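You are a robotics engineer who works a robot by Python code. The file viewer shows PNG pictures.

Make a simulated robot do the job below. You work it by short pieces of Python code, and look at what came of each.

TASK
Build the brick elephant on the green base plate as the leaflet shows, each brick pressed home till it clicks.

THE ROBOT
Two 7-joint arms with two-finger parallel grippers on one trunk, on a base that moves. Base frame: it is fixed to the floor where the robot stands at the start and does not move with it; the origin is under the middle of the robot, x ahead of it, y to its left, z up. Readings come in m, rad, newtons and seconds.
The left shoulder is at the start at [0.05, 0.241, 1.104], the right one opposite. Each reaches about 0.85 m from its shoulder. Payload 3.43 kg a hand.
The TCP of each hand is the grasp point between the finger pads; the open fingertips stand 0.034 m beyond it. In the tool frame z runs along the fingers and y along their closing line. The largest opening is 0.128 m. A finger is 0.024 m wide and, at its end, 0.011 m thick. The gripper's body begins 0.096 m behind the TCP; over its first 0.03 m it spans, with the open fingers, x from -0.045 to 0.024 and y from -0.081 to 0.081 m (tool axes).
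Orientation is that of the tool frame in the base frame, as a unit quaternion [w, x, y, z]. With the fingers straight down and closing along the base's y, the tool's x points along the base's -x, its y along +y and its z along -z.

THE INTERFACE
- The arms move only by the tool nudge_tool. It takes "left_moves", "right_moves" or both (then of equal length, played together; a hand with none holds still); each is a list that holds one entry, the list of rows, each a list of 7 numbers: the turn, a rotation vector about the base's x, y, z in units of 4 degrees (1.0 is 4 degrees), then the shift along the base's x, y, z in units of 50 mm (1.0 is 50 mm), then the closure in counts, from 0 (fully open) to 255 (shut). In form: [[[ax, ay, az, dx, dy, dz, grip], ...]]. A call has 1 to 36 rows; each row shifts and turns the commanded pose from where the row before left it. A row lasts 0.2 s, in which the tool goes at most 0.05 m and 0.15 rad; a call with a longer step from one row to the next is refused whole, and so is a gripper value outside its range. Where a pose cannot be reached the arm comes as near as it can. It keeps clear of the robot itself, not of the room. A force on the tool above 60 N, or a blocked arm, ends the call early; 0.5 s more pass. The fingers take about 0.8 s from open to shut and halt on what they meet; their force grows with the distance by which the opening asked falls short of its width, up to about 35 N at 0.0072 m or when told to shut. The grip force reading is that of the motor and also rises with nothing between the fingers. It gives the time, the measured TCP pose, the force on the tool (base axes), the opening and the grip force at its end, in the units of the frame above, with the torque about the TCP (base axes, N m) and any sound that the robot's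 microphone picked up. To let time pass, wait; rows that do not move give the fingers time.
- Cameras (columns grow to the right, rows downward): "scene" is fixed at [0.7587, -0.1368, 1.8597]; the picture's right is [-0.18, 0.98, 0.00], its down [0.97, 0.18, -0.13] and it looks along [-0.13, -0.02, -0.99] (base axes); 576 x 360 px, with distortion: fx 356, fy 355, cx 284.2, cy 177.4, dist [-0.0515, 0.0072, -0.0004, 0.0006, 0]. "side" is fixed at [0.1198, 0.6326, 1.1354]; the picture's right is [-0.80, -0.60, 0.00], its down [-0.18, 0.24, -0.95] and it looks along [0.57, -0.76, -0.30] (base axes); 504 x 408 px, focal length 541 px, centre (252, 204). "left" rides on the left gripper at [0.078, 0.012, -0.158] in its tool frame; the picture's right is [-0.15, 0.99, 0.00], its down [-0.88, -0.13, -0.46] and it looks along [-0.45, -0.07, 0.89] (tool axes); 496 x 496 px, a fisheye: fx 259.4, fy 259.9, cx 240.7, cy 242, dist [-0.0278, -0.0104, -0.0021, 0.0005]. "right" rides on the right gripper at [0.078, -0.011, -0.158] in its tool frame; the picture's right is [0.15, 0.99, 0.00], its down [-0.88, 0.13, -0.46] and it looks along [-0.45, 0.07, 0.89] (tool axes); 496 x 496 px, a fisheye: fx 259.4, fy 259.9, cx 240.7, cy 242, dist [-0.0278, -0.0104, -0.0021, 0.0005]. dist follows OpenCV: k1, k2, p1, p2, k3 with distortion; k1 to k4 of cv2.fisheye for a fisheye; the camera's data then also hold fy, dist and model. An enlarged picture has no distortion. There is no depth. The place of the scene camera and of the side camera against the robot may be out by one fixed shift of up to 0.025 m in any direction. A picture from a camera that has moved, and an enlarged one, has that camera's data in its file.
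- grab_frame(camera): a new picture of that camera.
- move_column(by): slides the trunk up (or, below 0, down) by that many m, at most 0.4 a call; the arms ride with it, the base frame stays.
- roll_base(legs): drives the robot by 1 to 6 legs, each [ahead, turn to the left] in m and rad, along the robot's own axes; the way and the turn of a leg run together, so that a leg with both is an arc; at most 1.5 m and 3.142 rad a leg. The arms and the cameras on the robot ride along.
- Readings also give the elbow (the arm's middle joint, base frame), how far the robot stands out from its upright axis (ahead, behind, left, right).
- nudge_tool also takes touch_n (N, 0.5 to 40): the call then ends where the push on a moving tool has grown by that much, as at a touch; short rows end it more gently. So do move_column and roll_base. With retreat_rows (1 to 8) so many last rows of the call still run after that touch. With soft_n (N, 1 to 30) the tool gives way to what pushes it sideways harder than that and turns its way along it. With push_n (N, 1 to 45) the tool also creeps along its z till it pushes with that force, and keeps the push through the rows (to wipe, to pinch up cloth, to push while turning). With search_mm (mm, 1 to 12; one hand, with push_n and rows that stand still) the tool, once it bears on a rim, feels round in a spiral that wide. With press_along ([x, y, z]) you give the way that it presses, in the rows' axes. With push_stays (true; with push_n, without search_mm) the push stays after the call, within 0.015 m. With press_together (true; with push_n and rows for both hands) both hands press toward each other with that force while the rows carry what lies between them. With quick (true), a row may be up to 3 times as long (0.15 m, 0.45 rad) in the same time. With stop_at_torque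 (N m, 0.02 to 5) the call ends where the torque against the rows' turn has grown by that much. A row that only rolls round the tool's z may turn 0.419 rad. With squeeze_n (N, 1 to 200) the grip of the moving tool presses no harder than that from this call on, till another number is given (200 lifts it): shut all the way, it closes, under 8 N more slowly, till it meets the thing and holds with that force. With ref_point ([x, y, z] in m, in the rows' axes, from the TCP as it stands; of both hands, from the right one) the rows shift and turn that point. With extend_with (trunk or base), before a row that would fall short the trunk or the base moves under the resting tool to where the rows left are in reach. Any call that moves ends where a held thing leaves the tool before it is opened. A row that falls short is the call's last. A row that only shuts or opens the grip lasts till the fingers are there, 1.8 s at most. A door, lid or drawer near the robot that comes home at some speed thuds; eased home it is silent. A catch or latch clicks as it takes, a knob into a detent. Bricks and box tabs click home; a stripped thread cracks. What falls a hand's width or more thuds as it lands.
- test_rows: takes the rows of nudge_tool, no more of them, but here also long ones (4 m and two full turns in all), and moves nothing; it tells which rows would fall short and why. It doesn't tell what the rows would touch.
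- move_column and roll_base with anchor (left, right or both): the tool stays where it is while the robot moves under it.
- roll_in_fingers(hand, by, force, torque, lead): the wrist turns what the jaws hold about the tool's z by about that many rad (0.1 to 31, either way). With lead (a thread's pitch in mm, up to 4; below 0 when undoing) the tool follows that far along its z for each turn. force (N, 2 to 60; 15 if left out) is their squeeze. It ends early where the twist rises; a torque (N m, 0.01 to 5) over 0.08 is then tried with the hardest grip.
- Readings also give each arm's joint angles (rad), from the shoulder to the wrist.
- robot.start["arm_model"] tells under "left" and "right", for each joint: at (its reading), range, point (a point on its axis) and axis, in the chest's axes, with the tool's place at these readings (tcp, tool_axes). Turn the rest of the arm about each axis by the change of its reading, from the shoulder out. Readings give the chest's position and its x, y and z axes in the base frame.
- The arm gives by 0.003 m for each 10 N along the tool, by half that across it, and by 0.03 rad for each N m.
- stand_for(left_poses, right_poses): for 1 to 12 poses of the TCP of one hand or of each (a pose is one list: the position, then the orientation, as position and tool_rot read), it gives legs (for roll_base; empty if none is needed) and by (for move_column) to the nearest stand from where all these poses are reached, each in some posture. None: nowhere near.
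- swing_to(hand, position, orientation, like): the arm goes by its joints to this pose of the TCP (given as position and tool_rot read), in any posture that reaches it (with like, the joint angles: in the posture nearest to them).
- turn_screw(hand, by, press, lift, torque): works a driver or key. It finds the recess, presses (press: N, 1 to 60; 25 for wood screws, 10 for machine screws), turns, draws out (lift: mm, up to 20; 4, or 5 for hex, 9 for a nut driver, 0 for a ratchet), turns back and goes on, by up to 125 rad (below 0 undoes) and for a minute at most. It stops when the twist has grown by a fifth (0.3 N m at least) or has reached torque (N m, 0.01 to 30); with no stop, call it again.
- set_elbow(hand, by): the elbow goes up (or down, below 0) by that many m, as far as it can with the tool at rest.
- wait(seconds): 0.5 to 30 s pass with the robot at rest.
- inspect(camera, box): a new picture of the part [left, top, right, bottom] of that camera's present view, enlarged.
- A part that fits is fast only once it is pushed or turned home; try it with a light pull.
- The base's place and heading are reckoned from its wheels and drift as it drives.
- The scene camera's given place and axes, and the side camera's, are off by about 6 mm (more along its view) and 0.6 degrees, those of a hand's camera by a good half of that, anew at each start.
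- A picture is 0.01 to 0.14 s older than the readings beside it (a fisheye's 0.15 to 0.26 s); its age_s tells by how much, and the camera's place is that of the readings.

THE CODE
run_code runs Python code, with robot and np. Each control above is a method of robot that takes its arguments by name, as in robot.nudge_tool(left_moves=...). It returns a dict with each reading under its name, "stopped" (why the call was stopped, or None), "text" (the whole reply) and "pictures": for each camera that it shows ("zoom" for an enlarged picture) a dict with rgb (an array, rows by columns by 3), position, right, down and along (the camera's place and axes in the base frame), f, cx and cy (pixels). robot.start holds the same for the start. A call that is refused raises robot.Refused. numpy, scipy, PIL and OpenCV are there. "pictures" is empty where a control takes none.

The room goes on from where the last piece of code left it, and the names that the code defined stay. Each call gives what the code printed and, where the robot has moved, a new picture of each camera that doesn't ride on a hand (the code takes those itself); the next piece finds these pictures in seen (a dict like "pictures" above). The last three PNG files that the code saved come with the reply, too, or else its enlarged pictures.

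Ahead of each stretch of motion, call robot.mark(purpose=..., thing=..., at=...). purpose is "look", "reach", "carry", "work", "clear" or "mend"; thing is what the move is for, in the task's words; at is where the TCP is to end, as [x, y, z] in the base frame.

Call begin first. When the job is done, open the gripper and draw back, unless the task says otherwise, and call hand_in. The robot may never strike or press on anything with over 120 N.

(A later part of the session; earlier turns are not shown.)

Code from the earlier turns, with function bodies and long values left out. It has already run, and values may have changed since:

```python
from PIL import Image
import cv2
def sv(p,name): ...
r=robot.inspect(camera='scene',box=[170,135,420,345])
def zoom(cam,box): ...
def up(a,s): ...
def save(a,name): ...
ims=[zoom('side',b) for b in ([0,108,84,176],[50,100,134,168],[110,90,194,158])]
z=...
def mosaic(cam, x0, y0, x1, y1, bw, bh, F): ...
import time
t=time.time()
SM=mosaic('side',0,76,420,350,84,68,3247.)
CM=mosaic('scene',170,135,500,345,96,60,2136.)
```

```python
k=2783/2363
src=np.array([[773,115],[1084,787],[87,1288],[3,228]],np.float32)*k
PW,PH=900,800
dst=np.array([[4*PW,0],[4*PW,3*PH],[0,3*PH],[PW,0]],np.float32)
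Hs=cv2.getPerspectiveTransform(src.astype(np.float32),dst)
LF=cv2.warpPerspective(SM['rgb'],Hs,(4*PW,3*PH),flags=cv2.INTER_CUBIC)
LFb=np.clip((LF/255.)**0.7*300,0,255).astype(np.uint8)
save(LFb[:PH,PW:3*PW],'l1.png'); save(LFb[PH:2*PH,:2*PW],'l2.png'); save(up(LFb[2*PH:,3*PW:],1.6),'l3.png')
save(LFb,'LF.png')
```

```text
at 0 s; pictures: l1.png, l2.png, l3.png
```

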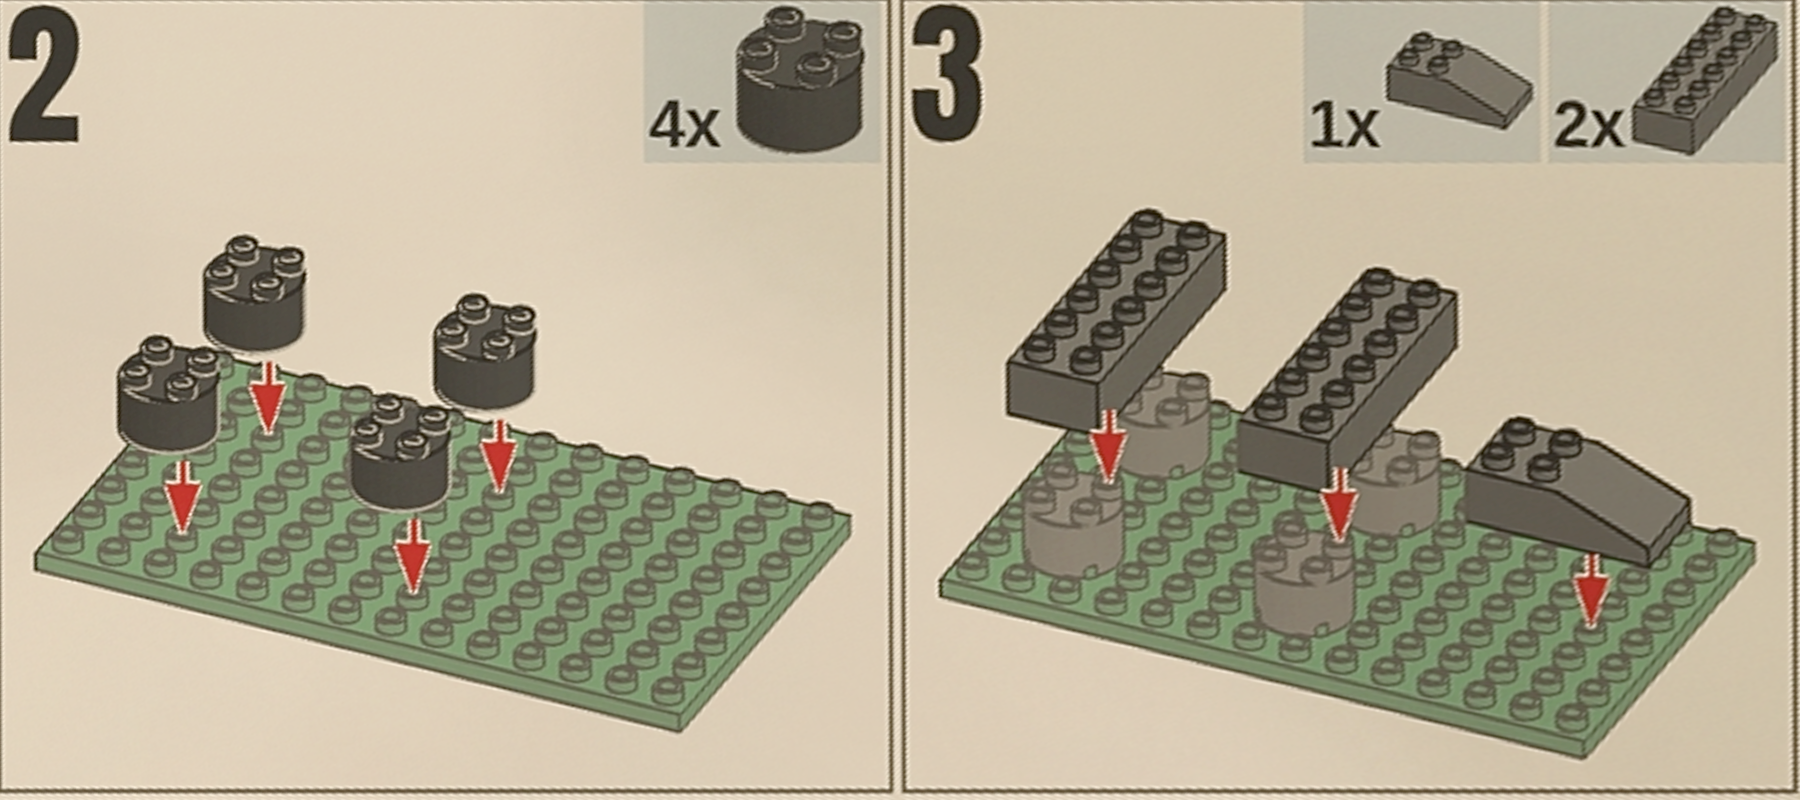

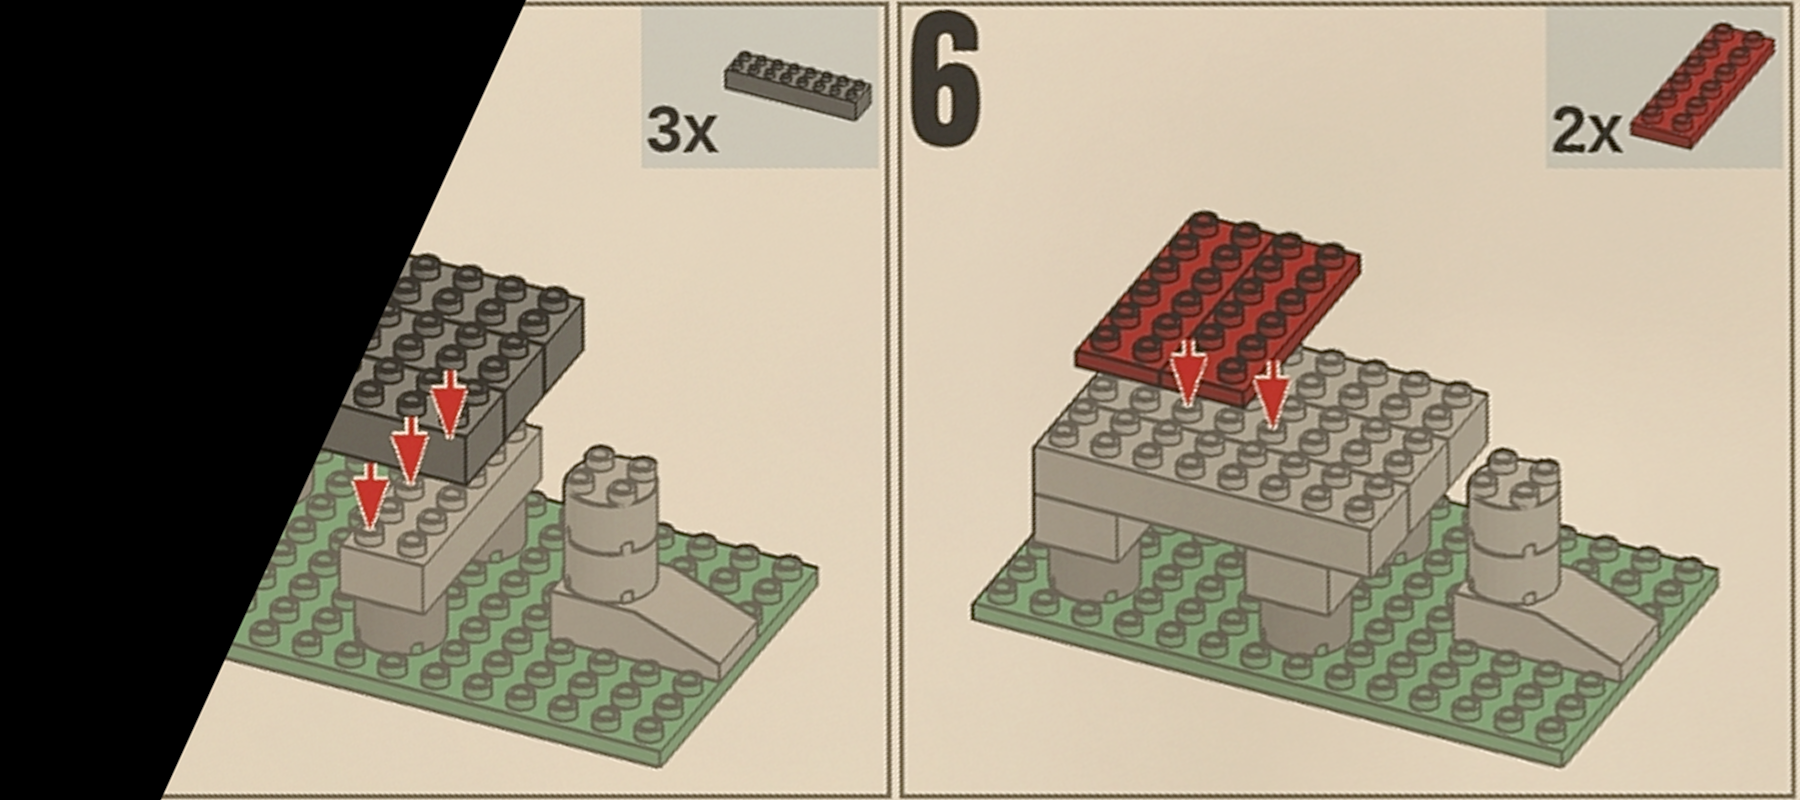

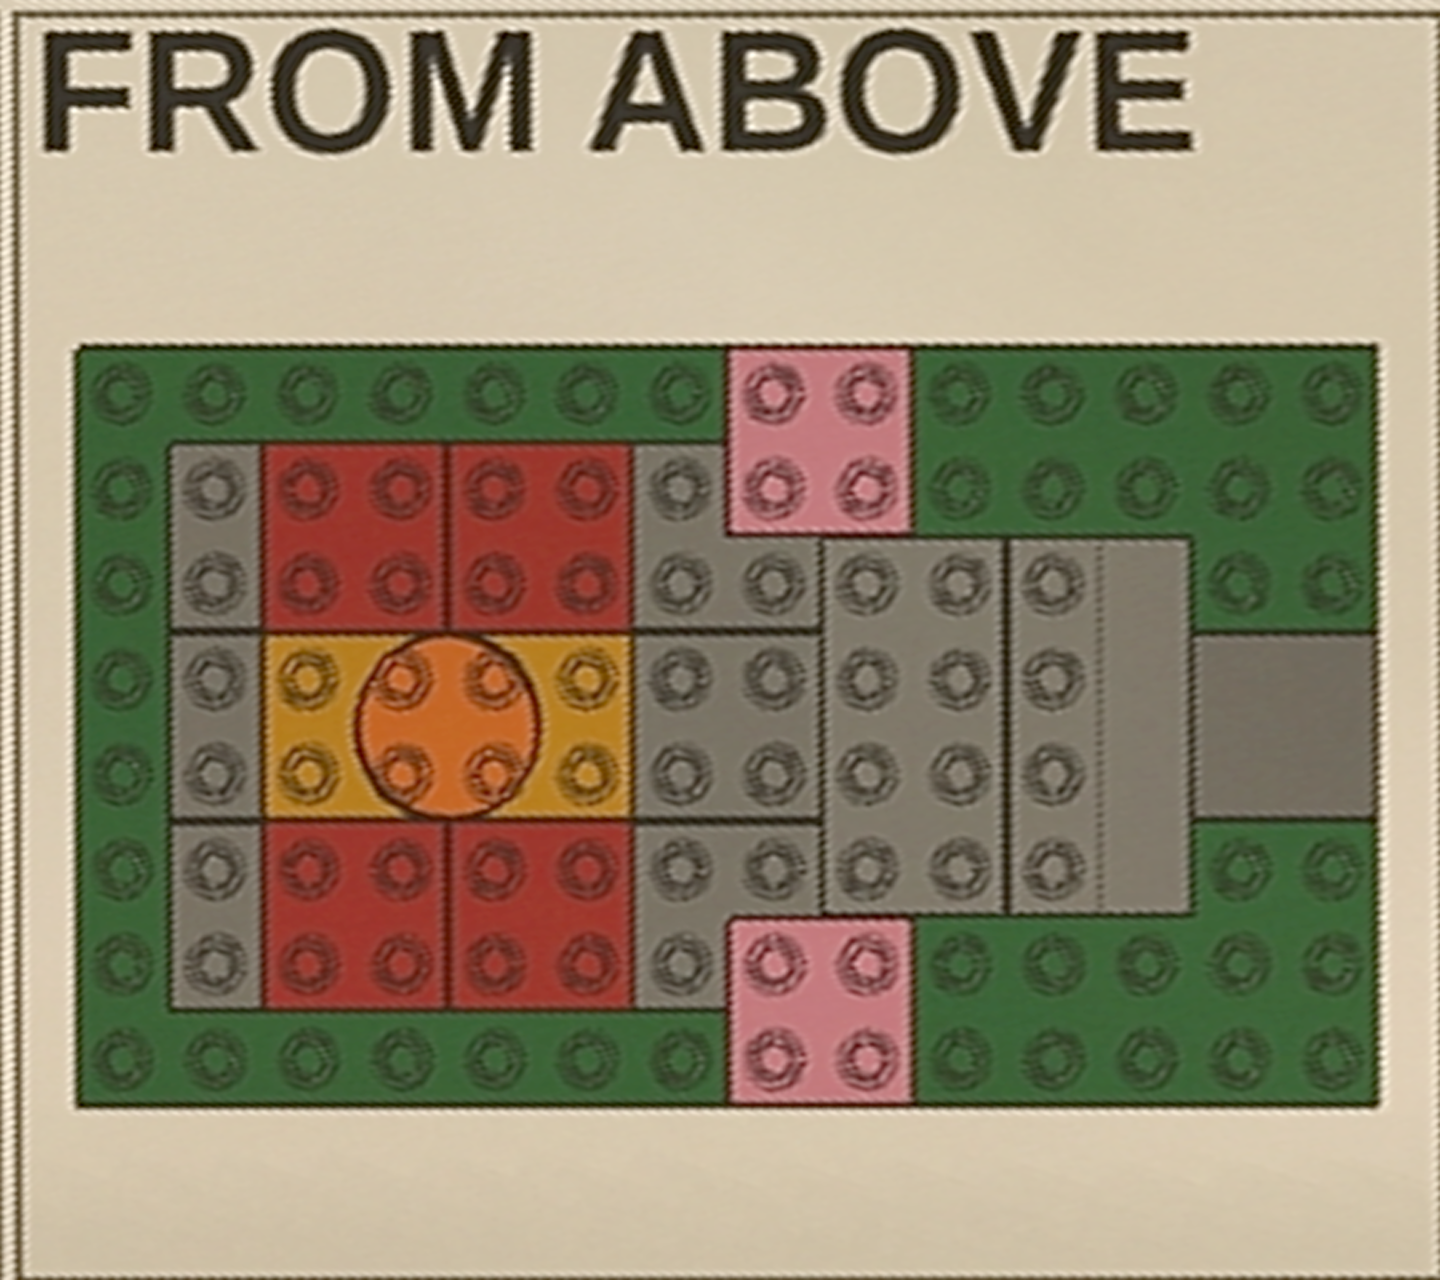

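View /workdir/runs/start0/LF.png

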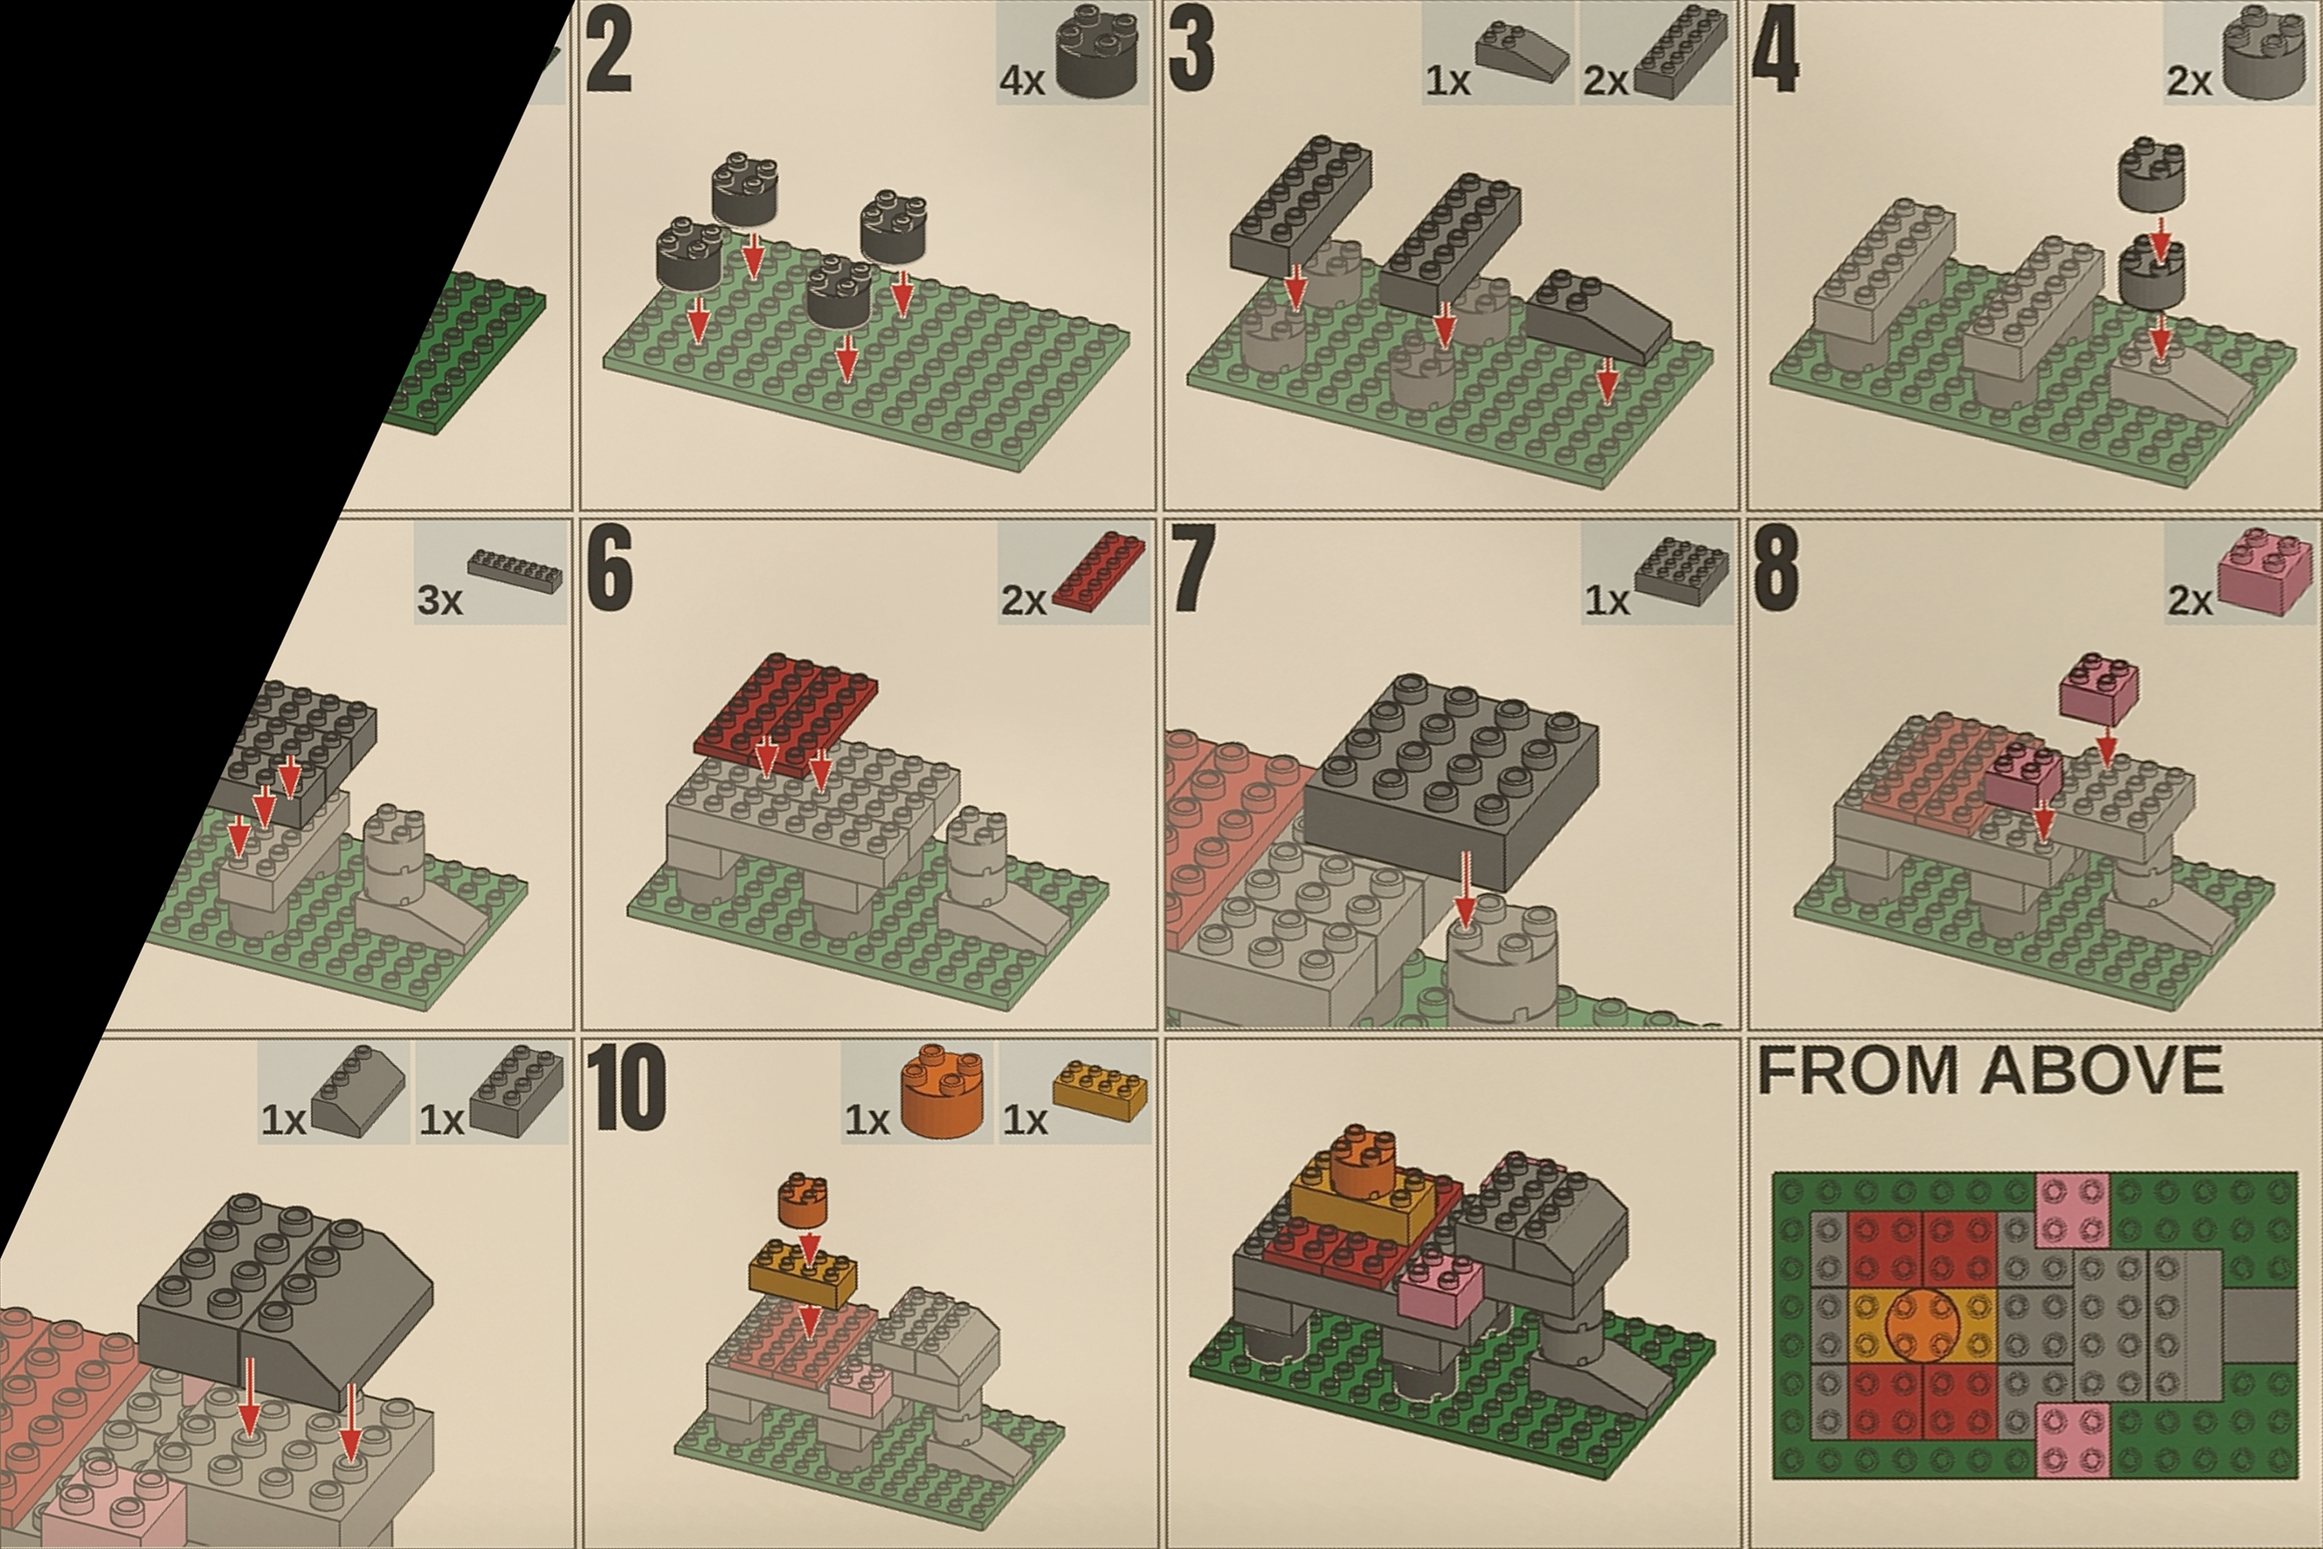

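```python
from scipy.spatial.transform import Rotation as Rot
from scipy.optimize import least_squares, minimize
def camR(c):
    R=np.array([c['right'],c['down'],c['along']],float).T
    U,_,Vt=np.linalg.svd(R); return U@Vt
def ray(c,uv):
    uv=np.atleast_2d(np.array(uv,float)); d=np.c_[(uv[:,0]-c['cx'])/c['f'],(uv[:,1]-c['cy'])/c['f'],np.ones(len(uv))]@camR(c).T
    return d/np.linalg.norm(d,axis=1)[:,None]
def onz(c,uv,z):
    d=ray(c,uv); p=np.array(c['position']); return p+d*((z-p[2])/d[:,2])[:,None]
def proj(c,P):
    q=(np.atleast_2d(P)-np.array(c['position']))@camR(c); return np.c_[c['cx']+c['f']*q[:,0]/q[:,2],c['cy']+c['f']*q[:,1]/q[:,2]]
def tri(obs):
    A=np.zeros((3,3));b=np.zeros(3)
    for c,uv in obs:
        d=ray(c,uv)[0]; M=np.eye(3)-np.outer(d,d); A+=M; b+=M@np.array(c['position'])
    P=np.linalg.solve(A,b)
    return P,[np.linalg.norm(np.cross(P-np.array(c['position']),ray(c,uv)[0])) for c,uv in obs]
np.set_printoptions(precision=4,suppress=True,linewidth=160)
# studs of the 2x8 near the pink one
pairs=[((804,143),(1637,815)),((835,143),(1622,830)),((810,366),(1333,764)),((841,365),(1314,777))]
Ps=[]
for a,b in pairs:
    P,e=tri([(CM,a),(SM,np.array(b)*k)]); Ps.append(P); print(P,np.array(e))
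print('pitch',np.linalg.norm(Ps[0]-Ps[2])/7,np.linalg.norm(Ps[1]-Ps[3])/7)
print('table corner',tri([(CM,(62,66)),(SM,np.array((2015,606))*k)]))
print('leaflet top',tri([(CM,(871,925)),(SM,np.array((753,35))*k)]))
print('leaflet br',tri([(CM,(861,525)),(SM,np.array((1106,803))*k)]))
print('leaflet bl',tri([(CM,(1705,607)),(SM,np.array((65,1332))*k)]))
a=robot.grab_frame(camera='right')['pictures']['right']; b=robot.grab_frame(camera='left')['pictures']['left']
print({k_:v for k_,v in a.items() if k_!='rgb'})
save(up(np.hstack([b['rgb'],a['rgb']]),1.6),'h.png')
z=zoom('scene',[160,0,340,110]); z2=zoom('scene',[280,0,480,125]); save(up(np.hstack([z['rgb'],z2['rgb']]),1.6),'g.png')
z=zoom('side',[310,0,504,150]); save(up(z['rgb'],2),'f.png')
```

```text
[ 0.5496 -0.1285  0.8023] [0.0036 0.0036]
[ 0.5466 -0.1132  0.8024] [0.0037 0.0037]
[ 0.6598 -0.1059  0.8032] [0.0038 0.0038]
[ 0.6567 -0.0908  0.8035] [0.0036 0.0036]
pitch 0.01607091300663533 0.016048915440215892
table corner (array([ 0.5757, -0.5123,  0.7788]), [np.float64(0.003657309801262197), np.float64(0.0036573098012623495)])
leaflet top (array([ 0.8813, -0.0552,  1.0478]), [np.float64(0.003818240871837505), np.float64(0.003818240871837116)])
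leaflet br (array([ 0.7318, -0.0663,  0.7843]), [np.float64(0.0039817062853063035), np.float64(0.003981706285306388)])
leaflet bl (array([0.6956, 0.3519, 0.7865]), [np.float64(0.003306480621688493), np.float64(0.0033064806216884)])
{'position': array([ 0.3099, -0.3639,  1.2124]), 'right': array([-0.147 ,  0.9892, -0.0001]), 'down': array([0.8804, 0.1309, 0.4557]), 'along': array([ 0.4508,  0.0669, -0.8901]), 'f': 259.4, 'cx': 240.7, 'cy': 242.0, 'fy': 259.9, 'dist': array([-0.0278, -0.0104, -0.0021,  0.0005]), 'model': 'fisheye', 'age_s': 0.218}
at 0 s; pictures: h.png, g.png, f.png
```

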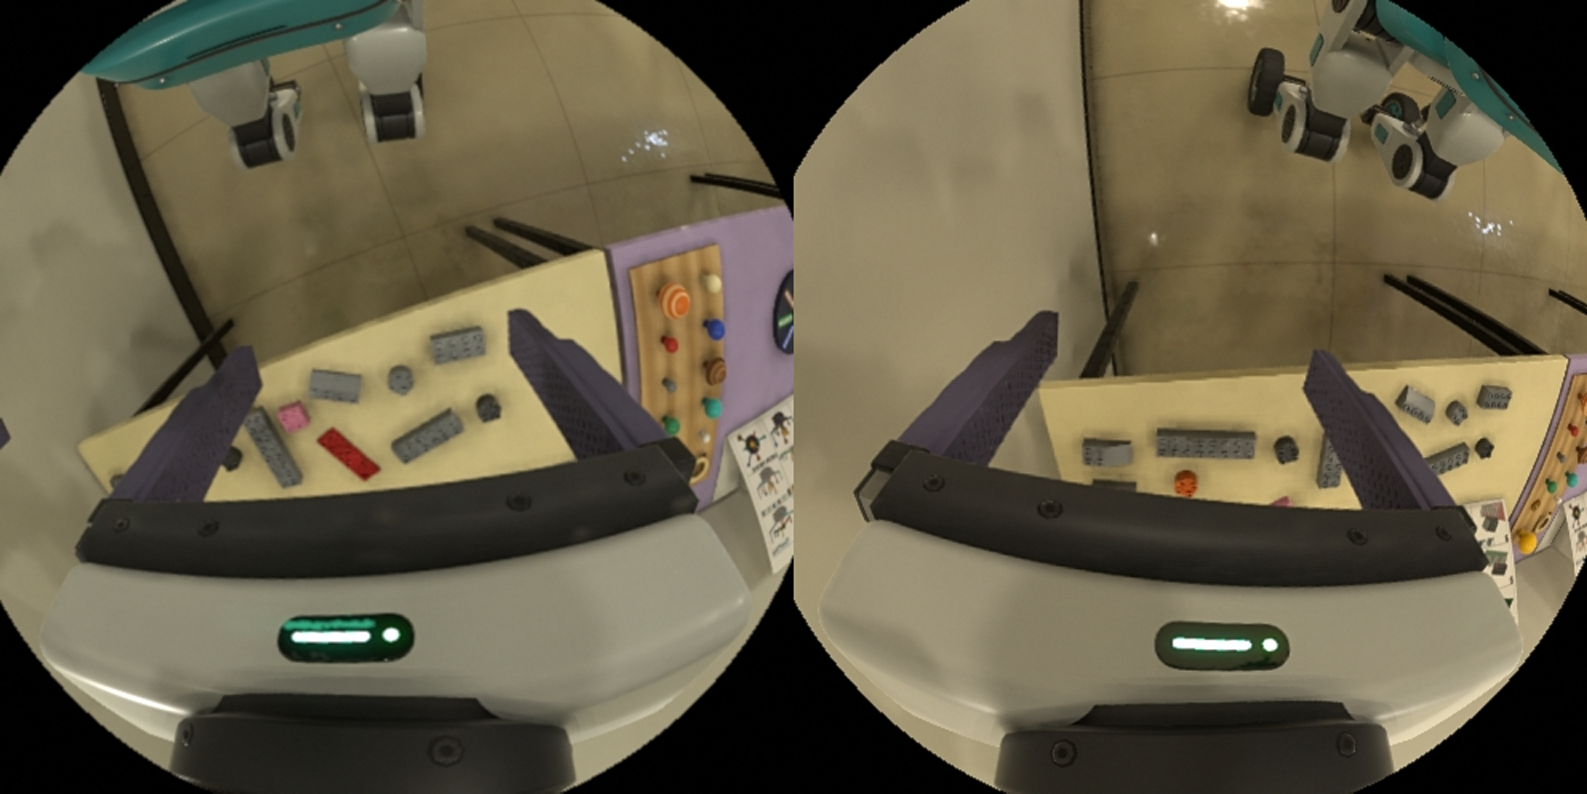

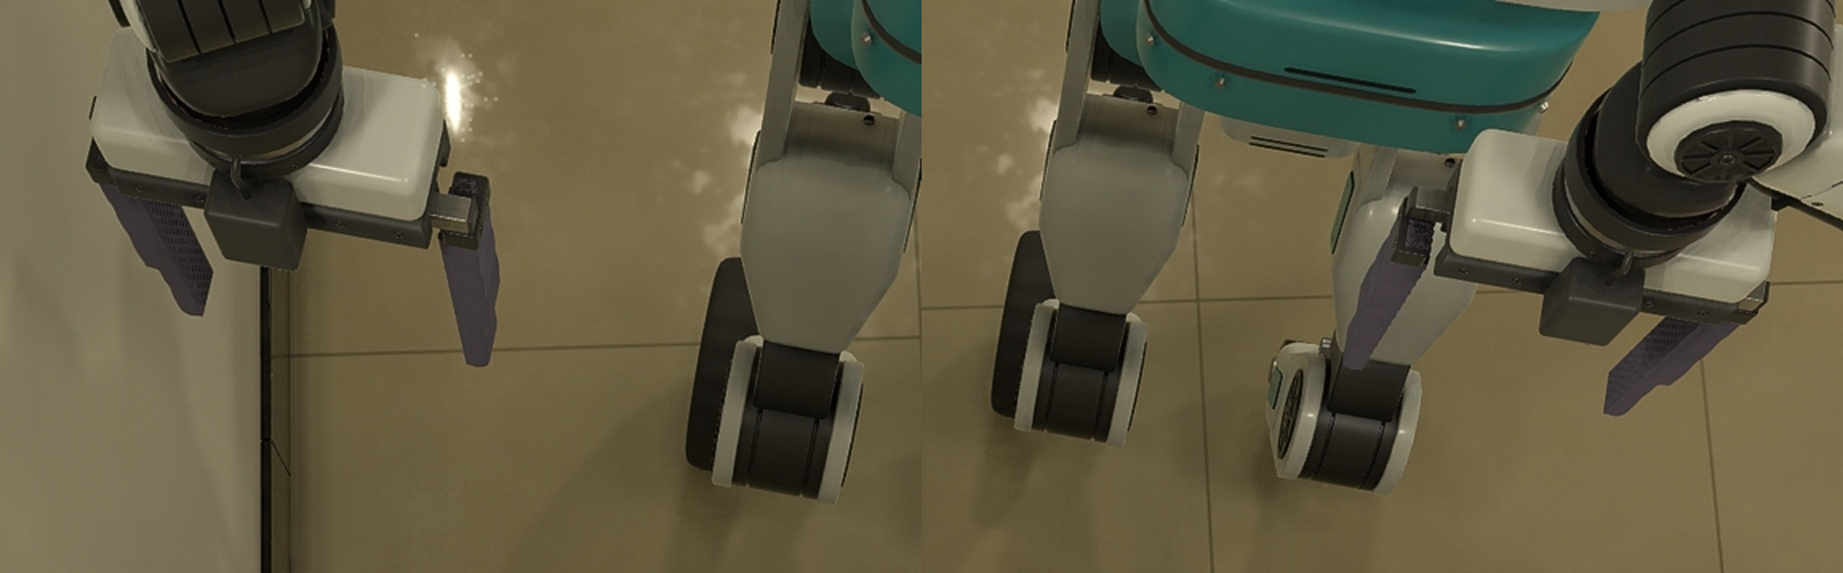

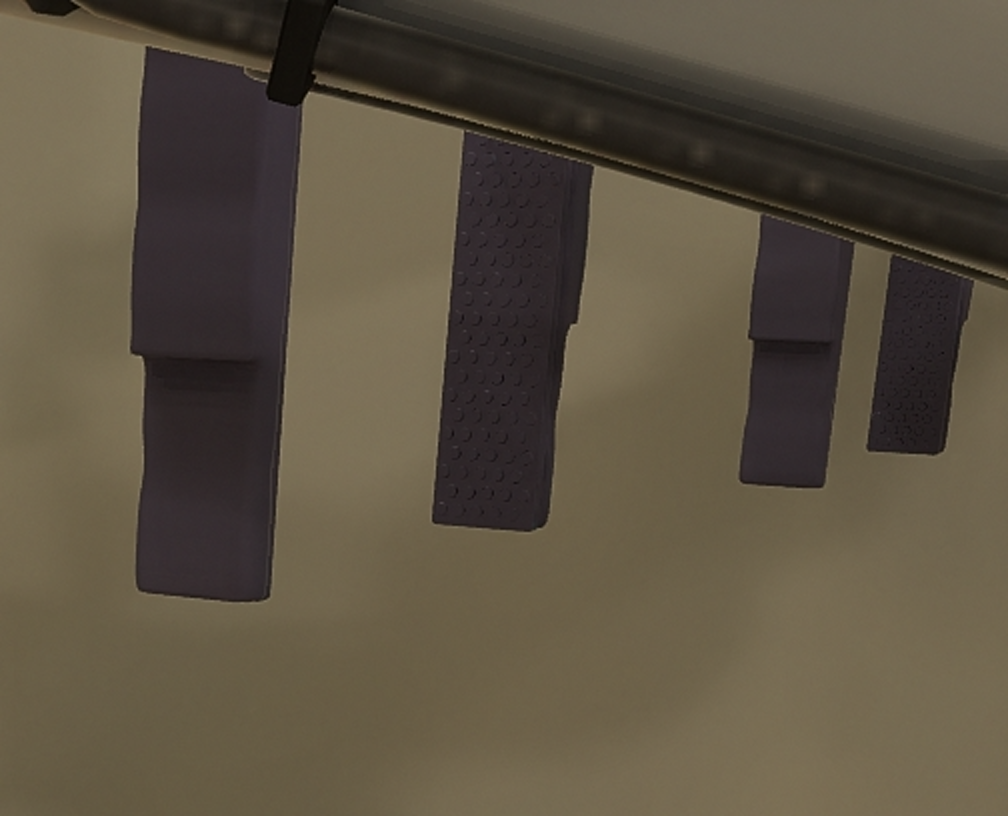

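```python
P16=0.016; HB=0.0192; HS=0.0045
# name: (kind, nx(long), ny, height, two stud pixels in CM: first and last of one row along the long side, other row's first)
def grid(nx,ny): return np.array([[(i-(nx-1)/2)*P16,(j-(ny-1)/2)*P16] for i in range(nx) for j in range(ny)])
B={}
def add(name,nx,ny,h,studs,pix,rnd=False): B[name]=dict(nx=nx,ny=ny,h=h,studs=studs,pix=np.array(pix,float),rnd=rnd)
g22=grid(2,2)
add('plate',14,8,0.0096,grid(14,8),[(127,709),(546,640),(580,872),(155,941)])
add('d1',2,2,HB,g22,[(662,233),(693,226),(701,256),(670,264)],True)
add('d2',2,2,HB,g22,[(1407,298),(1440,298),(1440,330),(1408,330)],True)
add('d3',2,2,HB,g22,[(715,631),(747,631),(748,664),(715,664)],True)
add('d4',2,2,HB,g22,[(723,724),(756,722),(757,755),(725,757)],True)
add('g1',2,2,HB,g22,[(1225,141),(1248,164),(1225,186),(1203,163)],True)
add('g2',2,2,HB,g22,[(148,1071),(182,1064),(188,1098),(155,1105)],True)
add('or',2,2,HB,g22,[(400,323),(429,336),(416,366),(387,354)],True)
add('p1',2,2,HB,g22,[(910,160),(941,159),(943,191),(912,192)])
add('p2',2,2,HB,g22,[(676,468),(704,452),(721,481),(692,497)])
add('a6',6,2,HB,grid(6,2),[(1164,354),(1319,309),(1329,340),(1174,386)])
add('b6',6,2,HB,grid(6,2),[(704,831),(690,1003),(724,1005),(737,833)])
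add('a8',8,2,HB,grid(8,2),[(356,190),(579,208),(576,239),(352,222)])
add('b8',8,2,HB,grid(8,2),[(804,143),(810,366),(841,365),(835,143)])
add('c8',8,2,HB,grid(8,2),[(635,1154),(872,1148),(873,1183),(636,1189)])
add('r1',6,2,0.0096,grid(6,2),[(967,282),(1033,428),(1063,415),(997,269)])
add('r2',6,2,0.0096,grid(6,2),[(289,1065),(455,1085),(451,1119),(285,1099)])
add('44',4,4,HB,grid(4,4),[(154,359),(251,367),(240,464),(143,456)])
add('ye',4,2,HB,grid(4,2),[(398,463),(495,450),(499,482),(402,494)])
add('24',4,2,HB,grid(4,2),[(1335,101),(1431,110),(1429,141),(1333,132)])
add('tr',4,2,HB,grid(4,2)[:4],[(158,216),(189,219),(185,251),(153,247)])   # studs at -x end, slope toward +x
add('sl',4,2,HB,grid(4,2)[1::2],[(1014,122),(1101,165)])  # studs on +y row, slope toward -y
ZT=0.7785
for n,b in B.items():
    W=onz(CM,b['pix'],ZT+b['h']+HS)[:,:2]; d=W[1]-W[0]; yaw=np.arctan2(d[1],d[0]); c=W.mean(0)
    if n=='sl':
        yaw=np.arctan2(-d[1],-d[0])
    Rz=np.array([[np.cos(yaw),-np.sin(yaw)],[np.sin(yaw),np.cos(yaw)]])
    c=c-Rz@b['studs'].mean(0)
    b['pose']=np.array([c[0],c[1],yaw]); print(n,c,np.degrees(yaw).round(1))
print('table',onz(CM,[(62,66),(48,1288),(1781,16),(1901,1234)],ZT))
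print('leaflet',onz(CM,[(861,525),(826,919),(1705,607)],ZT),onz(CM,[(871,925),(2018,1042)],1.0478))
print('wall floor',onz(CM,[(262,10),(262,58)],0.08))
# hand cameras' zooms
zr=[zoom('right',b) for b in ([150,200,290,340],[270,210,410,350])]
zl=[zoom('left',b) for b in ([120,200,250,330],[210,180,340,310])]
print([ (z['f'],z['rgb'].shape) for z in zr+zl])
save(up(np.hstack([z['rgb'] for z in zr]),1.6),'zr.png'); save(up(np.hstack([z['rgb'] for z in zl]),1.6),'zl.png')
print({k_:v for k_,v in zr[0].items() if k_!='rgb'})
```

```text
plate [ 0.907  -0.2859] 109.9
d1 [ 0.6148 -0.1775] 113.5
d2 [0.5809 0.1921] 100.6
d3 [ 0.8053 -0.1168] 100.6
d4 [ 0.8477 -0.1044] 104.0
g1 [0.5239 0.0834] 54.2
g2 [ 1.0558 -0.3424] 111.9
or [ 0.6892 -0.3018] 76.5
p1 [ 0.5576 -0.0631] 102.5
p2 [ 0.7257 -0.1481] 130.3
a6 [0.6136 0.108 ] 116.7
b6 [ 0.9324 -0.1017] 5.9
a8 [ 0.6198 -0.2866] 96.0
b8 [ 0.6062 -0.1075] 11.8
c8 [ 1.042  -0.0618] 102.0
r1 [ 0.6342 -0.0039] 34.0
r2 [ 1.044  -0.2484] 94.0
44 [ 0.7408 -0.3977] 95.9
ye [ 0.7473 -0.2694] 108.2
24 [0.4879 0.1576] 95.1
tr [ 0.6547 -0.4136] 95.0
sl [0.5217 0.0011] -106.3
table [[ 0.5789 -0.5105  0.7785]
 [ 1.1647 -0.3834  0.7785]
 [ 0.3889  0.3596  0.7785]
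 [ 0.9762  0.4884  0.7785]]
leaflet [[ 0.7347 -0.0633  0.7785]
 [ 0.9268 -0.0466  0.7785]
 [ 0.697   0.3585  0.7785]] [[ 0.884  -0.0524  1.0478]
 [ 0.8475  0.3672  1.0478]]
wall floor [[ 0.3837 -0.595   0.08  ]
 [ 0.4246 -0.5861  0.08  ]]
[(838.8, (496, 496, 3)), (671.0, (496, 496, 3)), (871.9, (496, 496, 3)), (914.5, (496, 496, 3))]
{'position': array([ 0.3099, -0.3639,  1.2124]), 'right': array([-0.147 ,  0.9892, -0.0001]), 'down': array([0.8804, 0.1309, 0.4557]), 'along': array([ 0.4508,  0.0669, -0.8901]), 'f': 838.8, 'cx': 325.1, 'cy': 143.9, 'age_s': 0.218}
at 0 s; pictures: zr.png, zl.png
```

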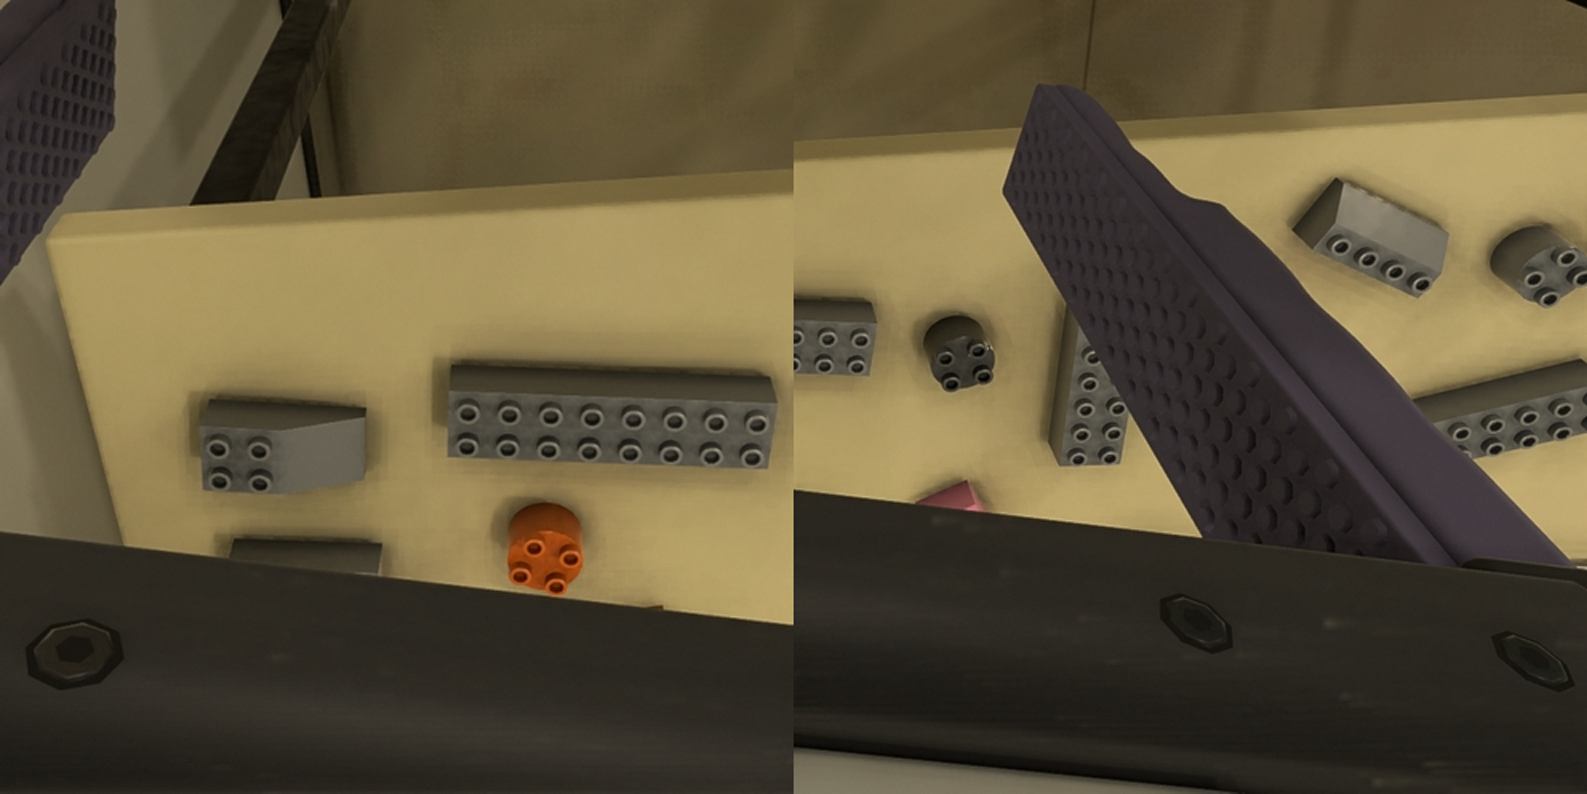

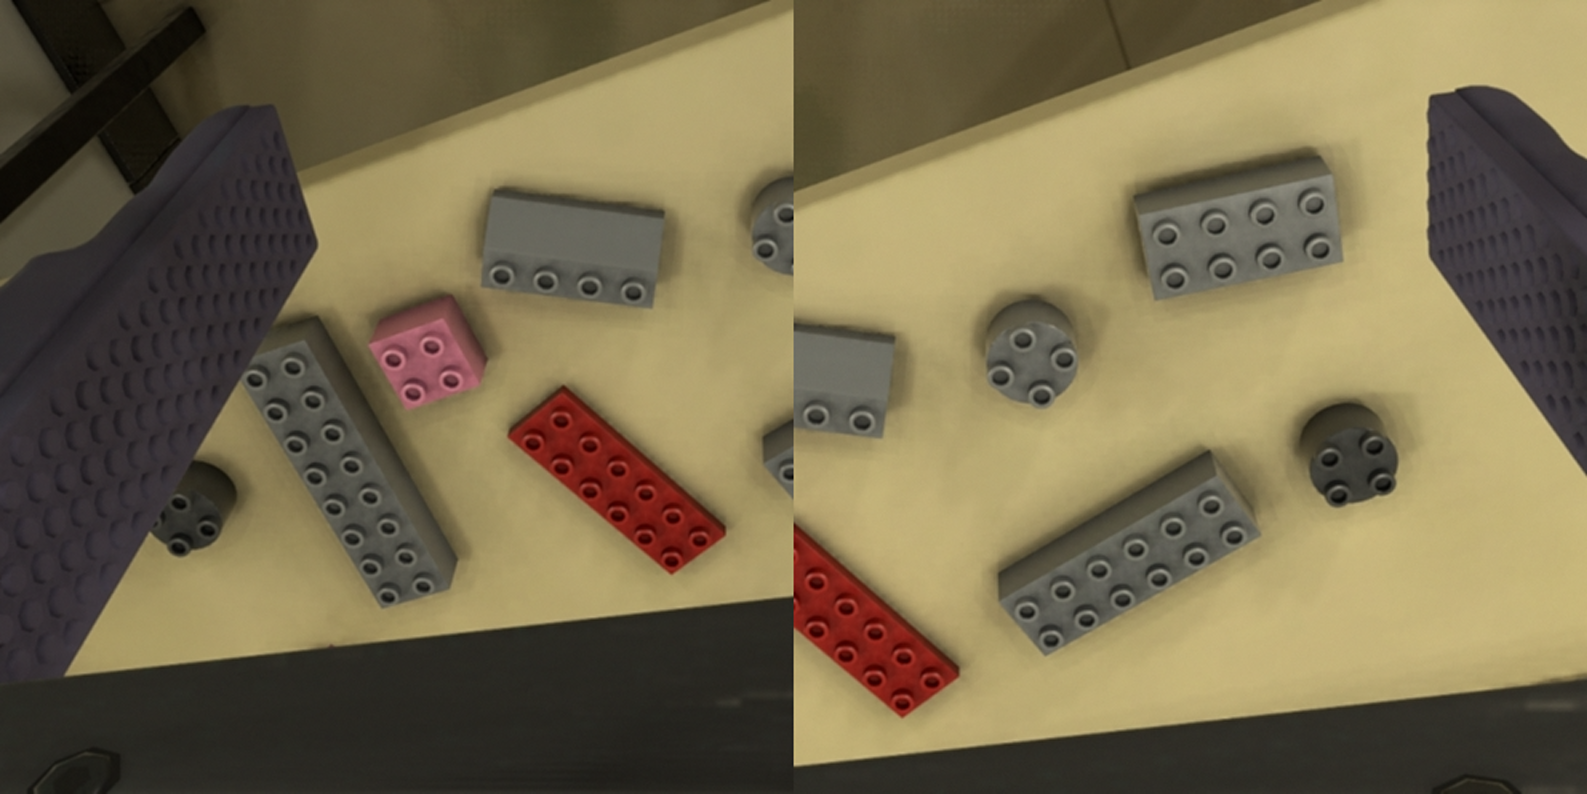

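```python
def Rz2(a): return np.array([[np.cos(a),-np.sin(a)],[np.sin(a),np.cos(a)]])
def studsW(b,zt=None,pose=None):
    p=b['pose'] if pose is None else pose; xy=b['studs']@Rz2(p[2]).T+p[:2]
    return np.c_[xy,np.full(len(xy),(ZT if zt is None else zt)+b.get('z0',0)+b['h']+HS)]
def patch(c,P,half=0.009,res=0.0001,ex=(1,0,0),ey=(0,1,0)):
    n=int(round(half/res)); g=np.arange(-n,n+1)*res; X,Y=np.meshgrid(g,g)
    Q=P+X.reshape(-1,1)*np.array(ex)+Y.reshape(-1,1)*np.array(ey); uv=proj(c,Q).astype(np.float32)
    return cv2.remap(c['rgb'],uv[:,0].reshape(X.shape),uv[:,1].reshape(X.shape),cv2.INTER_CUBIC)
row=[patch(CM,studsW(B[n])[0]) for n in ['plate','d1','g1','or','p1','a8','r1','ye']]
zz=zoom('left',[290,195,350,255])
save(up(np.hstack(row),1.2),'p.png'); save(up(zz['rgb'],2),'q.png')
z=zoom('side',[215,285,290,346]); save(up(z['rgb'],2),'r.png')
```

```text
at 0 s; pictures: p.png, q.png, r.png
```

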